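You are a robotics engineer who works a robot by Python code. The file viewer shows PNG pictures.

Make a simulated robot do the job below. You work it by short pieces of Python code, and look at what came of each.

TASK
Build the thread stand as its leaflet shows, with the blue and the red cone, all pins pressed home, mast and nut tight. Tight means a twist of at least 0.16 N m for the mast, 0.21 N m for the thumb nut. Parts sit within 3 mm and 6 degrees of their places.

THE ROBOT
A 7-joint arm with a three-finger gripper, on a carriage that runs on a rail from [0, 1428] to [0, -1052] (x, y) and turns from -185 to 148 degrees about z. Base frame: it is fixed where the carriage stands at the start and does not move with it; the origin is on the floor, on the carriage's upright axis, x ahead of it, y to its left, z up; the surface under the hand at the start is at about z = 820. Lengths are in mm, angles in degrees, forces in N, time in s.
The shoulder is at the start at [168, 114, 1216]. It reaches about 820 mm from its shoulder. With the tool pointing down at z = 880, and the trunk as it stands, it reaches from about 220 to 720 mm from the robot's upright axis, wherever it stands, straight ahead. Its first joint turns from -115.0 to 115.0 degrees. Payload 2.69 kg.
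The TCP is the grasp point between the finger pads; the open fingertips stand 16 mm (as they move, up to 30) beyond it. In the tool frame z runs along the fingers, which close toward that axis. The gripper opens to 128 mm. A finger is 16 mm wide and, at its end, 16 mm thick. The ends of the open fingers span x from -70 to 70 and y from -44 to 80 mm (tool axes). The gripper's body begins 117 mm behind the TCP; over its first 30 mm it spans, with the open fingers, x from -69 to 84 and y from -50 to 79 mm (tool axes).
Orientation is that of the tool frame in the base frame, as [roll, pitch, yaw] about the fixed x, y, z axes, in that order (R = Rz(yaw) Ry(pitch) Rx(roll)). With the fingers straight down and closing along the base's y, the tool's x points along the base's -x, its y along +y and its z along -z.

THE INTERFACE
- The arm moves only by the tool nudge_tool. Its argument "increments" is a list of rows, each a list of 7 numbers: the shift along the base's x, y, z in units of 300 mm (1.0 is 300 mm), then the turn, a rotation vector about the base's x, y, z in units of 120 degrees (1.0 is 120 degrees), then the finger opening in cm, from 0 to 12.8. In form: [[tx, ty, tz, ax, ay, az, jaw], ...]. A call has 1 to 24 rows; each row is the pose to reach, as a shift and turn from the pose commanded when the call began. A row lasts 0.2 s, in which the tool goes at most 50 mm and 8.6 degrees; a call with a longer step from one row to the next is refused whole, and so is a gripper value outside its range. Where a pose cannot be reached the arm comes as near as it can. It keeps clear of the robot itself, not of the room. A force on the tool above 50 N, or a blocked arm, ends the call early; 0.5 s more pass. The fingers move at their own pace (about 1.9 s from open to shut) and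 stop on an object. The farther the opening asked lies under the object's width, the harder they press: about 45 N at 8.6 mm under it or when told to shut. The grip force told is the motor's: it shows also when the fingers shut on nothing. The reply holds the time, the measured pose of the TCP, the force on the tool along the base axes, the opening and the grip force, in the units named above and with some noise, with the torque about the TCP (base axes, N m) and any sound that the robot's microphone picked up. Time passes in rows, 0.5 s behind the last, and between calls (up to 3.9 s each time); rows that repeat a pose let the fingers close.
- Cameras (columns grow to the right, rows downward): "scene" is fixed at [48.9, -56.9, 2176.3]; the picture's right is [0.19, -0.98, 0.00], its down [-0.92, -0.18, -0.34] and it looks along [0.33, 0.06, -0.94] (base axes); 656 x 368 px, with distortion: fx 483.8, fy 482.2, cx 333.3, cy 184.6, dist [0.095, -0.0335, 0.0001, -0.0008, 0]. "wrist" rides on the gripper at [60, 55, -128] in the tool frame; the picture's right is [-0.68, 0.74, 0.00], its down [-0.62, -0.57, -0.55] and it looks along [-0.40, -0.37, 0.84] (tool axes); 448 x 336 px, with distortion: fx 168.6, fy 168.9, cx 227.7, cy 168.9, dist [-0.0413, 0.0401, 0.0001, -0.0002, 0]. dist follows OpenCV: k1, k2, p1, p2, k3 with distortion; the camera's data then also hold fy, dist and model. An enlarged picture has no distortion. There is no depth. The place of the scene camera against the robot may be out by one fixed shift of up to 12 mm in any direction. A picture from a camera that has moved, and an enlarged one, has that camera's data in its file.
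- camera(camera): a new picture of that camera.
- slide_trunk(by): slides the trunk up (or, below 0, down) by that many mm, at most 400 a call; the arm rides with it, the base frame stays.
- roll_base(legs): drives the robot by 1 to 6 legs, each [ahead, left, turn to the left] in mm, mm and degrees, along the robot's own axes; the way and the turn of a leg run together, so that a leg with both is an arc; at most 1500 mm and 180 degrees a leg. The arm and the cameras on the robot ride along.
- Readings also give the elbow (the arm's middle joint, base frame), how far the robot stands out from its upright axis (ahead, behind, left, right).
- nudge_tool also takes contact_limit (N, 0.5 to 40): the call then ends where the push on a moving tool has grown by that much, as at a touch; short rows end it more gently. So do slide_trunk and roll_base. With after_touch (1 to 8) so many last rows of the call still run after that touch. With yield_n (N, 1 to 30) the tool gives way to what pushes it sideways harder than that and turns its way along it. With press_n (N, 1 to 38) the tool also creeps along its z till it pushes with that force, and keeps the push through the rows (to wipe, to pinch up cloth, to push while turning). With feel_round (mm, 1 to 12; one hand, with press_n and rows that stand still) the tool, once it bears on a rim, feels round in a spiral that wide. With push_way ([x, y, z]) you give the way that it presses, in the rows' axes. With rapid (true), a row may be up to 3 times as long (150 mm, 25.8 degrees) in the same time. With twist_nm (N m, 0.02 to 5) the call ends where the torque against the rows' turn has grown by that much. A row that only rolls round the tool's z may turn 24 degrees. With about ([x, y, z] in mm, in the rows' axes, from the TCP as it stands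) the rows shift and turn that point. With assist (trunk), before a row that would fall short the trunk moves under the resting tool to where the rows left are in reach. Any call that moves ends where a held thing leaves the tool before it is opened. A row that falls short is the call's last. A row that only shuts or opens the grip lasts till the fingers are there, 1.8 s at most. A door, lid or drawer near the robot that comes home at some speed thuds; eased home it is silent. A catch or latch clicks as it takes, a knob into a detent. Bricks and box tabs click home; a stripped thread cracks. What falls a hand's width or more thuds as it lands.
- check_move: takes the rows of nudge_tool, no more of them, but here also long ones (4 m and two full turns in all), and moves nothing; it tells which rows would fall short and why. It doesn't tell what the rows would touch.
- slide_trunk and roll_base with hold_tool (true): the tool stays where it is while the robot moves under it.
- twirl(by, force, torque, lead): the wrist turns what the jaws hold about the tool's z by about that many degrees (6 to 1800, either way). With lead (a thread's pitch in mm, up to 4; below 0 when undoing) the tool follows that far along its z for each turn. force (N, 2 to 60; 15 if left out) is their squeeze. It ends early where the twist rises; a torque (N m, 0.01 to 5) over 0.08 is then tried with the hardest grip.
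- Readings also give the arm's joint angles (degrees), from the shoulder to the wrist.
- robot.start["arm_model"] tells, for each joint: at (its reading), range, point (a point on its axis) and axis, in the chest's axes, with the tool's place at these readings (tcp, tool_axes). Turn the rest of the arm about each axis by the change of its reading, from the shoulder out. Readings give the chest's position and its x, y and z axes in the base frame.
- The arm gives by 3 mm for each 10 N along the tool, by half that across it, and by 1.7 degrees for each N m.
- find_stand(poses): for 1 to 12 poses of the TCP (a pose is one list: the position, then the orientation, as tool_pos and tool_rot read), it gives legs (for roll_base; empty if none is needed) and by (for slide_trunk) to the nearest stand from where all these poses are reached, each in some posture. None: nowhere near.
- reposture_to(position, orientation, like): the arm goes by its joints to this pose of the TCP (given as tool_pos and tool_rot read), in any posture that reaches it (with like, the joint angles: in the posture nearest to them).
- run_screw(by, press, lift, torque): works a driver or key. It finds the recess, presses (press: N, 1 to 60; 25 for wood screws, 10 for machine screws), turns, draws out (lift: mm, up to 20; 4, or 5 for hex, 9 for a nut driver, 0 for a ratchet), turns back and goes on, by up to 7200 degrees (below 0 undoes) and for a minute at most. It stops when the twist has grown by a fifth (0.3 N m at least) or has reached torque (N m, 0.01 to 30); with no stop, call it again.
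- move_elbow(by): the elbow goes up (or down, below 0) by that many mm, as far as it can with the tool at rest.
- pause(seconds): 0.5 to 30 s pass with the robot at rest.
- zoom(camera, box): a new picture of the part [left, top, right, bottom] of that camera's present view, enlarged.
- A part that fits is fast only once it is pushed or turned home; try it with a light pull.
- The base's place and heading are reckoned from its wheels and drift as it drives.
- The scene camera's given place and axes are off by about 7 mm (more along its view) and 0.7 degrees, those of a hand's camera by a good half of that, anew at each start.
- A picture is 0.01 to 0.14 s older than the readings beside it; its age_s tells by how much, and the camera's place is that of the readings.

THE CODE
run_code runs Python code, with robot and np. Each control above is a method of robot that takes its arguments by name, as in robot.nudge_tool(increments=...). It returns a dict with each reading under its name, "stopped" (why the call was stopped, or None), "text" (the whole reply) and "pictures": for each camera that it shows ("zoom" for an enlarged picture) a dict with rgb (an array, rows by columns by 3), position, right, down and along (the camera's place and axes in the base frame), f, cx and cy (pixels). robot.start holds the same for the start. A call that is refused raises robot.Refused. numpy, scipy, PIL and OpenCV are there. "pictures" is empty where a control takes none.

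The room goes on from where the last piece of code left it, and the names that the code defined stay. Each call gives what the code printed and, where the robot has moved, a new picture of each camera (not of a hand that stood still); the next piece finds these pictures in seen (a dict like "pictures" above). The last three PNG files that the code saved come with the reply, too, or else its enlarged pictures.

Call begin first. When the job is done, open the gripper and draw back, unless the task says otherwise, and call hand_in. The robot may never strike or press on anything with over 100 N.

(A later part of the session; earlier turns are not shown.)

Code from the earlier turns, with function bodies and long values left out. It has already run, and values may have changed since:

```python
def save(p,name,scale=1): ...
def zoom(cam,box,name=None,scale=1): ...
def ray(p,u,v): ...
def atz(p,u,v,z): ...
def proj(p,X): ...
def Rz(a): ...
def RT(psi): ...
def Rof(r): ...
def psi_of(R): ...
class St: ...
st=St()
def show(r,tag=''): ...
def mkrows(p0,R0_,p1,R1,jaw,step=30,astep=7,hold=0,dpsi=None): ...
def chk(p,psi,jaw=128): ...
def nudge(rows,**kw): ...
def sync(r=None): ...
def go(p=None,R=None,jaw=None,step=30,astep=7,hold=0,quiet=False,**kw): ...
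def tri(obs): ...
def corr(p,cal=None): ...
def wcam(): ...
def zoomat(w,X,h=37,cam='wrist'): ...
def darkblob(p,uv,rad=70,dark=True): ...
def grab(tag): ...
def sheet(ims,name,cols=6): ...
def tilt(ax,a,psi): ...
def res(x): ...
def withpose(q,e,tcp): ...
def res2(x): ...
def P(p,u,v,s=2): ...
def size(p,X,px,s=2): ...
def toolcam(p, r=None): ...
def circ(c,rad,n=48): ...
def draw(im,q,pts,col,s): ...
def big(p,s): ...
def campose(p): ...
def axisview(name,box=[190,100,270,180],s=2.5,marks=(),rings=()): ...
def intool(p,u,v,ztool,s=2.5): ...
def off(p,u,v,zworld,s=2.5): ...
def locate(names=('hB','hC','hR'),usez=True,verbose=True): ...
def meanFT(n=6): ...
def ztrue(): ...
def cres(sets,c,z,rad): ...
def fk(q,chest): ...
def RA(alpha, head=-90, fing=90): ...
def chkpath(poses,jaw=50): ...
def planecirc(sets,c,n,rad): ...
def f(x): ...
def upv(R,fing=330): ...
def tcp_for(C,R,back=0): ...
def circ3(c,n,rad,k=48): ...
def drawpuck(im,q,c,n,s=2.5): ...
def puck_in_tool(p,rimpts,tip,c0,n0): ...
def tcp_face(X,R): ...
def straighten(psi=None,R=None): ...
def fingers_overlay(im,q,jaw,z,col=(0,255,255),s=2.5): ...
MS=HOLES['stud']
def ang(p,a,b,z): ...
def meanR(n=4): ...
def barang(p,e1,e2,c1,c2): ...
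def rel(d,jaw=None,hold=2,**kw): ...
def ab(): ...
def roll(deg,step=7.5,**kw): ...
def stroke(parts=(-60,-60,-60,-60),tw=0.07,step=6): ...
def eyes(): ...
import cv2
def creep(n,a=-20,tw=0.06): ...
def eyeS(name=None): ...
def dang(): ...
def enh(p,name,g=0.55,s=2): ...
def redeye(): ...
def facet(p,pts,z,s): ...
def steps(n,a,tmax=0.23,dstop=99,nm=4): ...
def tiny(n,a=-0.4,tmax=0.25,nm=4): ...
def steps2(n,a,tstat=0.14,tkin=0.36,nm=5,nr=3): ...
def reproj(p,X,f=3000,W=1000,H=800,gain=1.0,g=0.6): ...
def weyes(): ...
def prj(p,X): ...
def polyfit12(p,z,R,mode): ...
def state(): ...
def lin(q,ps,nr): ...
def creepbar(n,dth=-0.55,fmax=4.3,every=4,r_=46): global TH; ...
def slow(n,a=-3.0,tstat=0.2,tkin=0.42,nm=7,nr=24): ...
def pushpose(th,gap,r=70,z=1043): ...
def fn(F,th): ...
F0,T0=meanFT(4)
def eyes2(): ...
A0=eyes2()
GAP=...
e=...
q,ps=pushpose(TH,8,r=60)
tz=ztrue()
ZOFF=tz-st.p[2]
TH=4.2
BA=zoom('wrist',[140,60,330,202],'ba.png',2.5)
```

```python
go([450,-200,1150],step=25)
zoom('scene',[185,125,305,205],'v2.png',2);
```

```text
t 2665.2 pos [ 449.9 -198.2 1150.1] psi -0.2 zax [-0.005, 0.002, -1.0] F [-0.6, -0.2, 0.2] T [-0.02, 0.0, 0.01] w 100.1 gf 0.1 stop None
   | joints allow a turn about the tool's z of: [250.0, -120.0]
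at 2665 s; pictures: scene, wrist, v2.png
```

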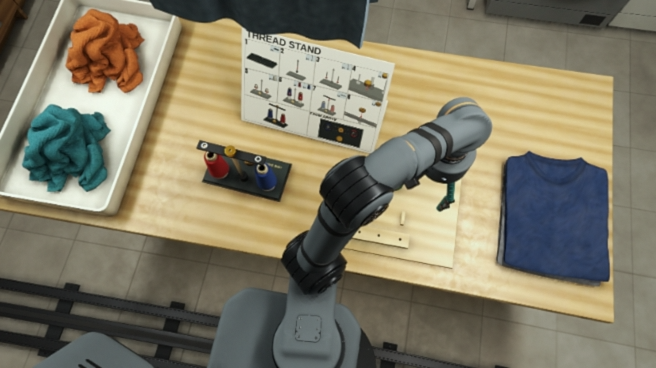

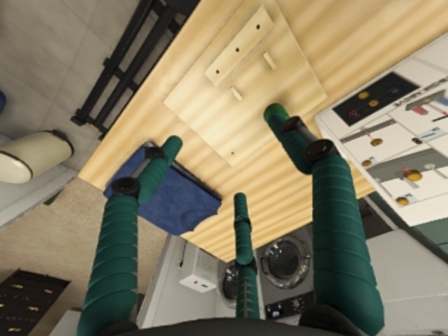

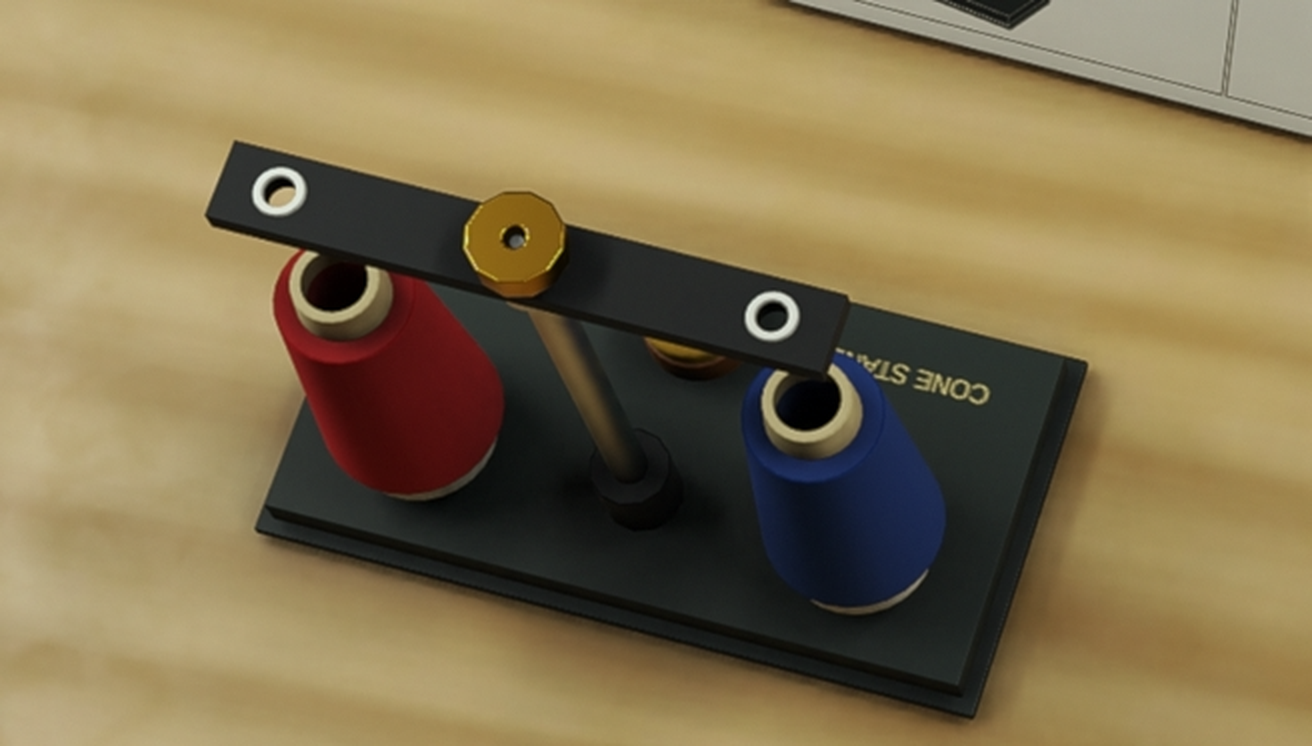

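Request:
hand_in()

```text
Handed in.
```

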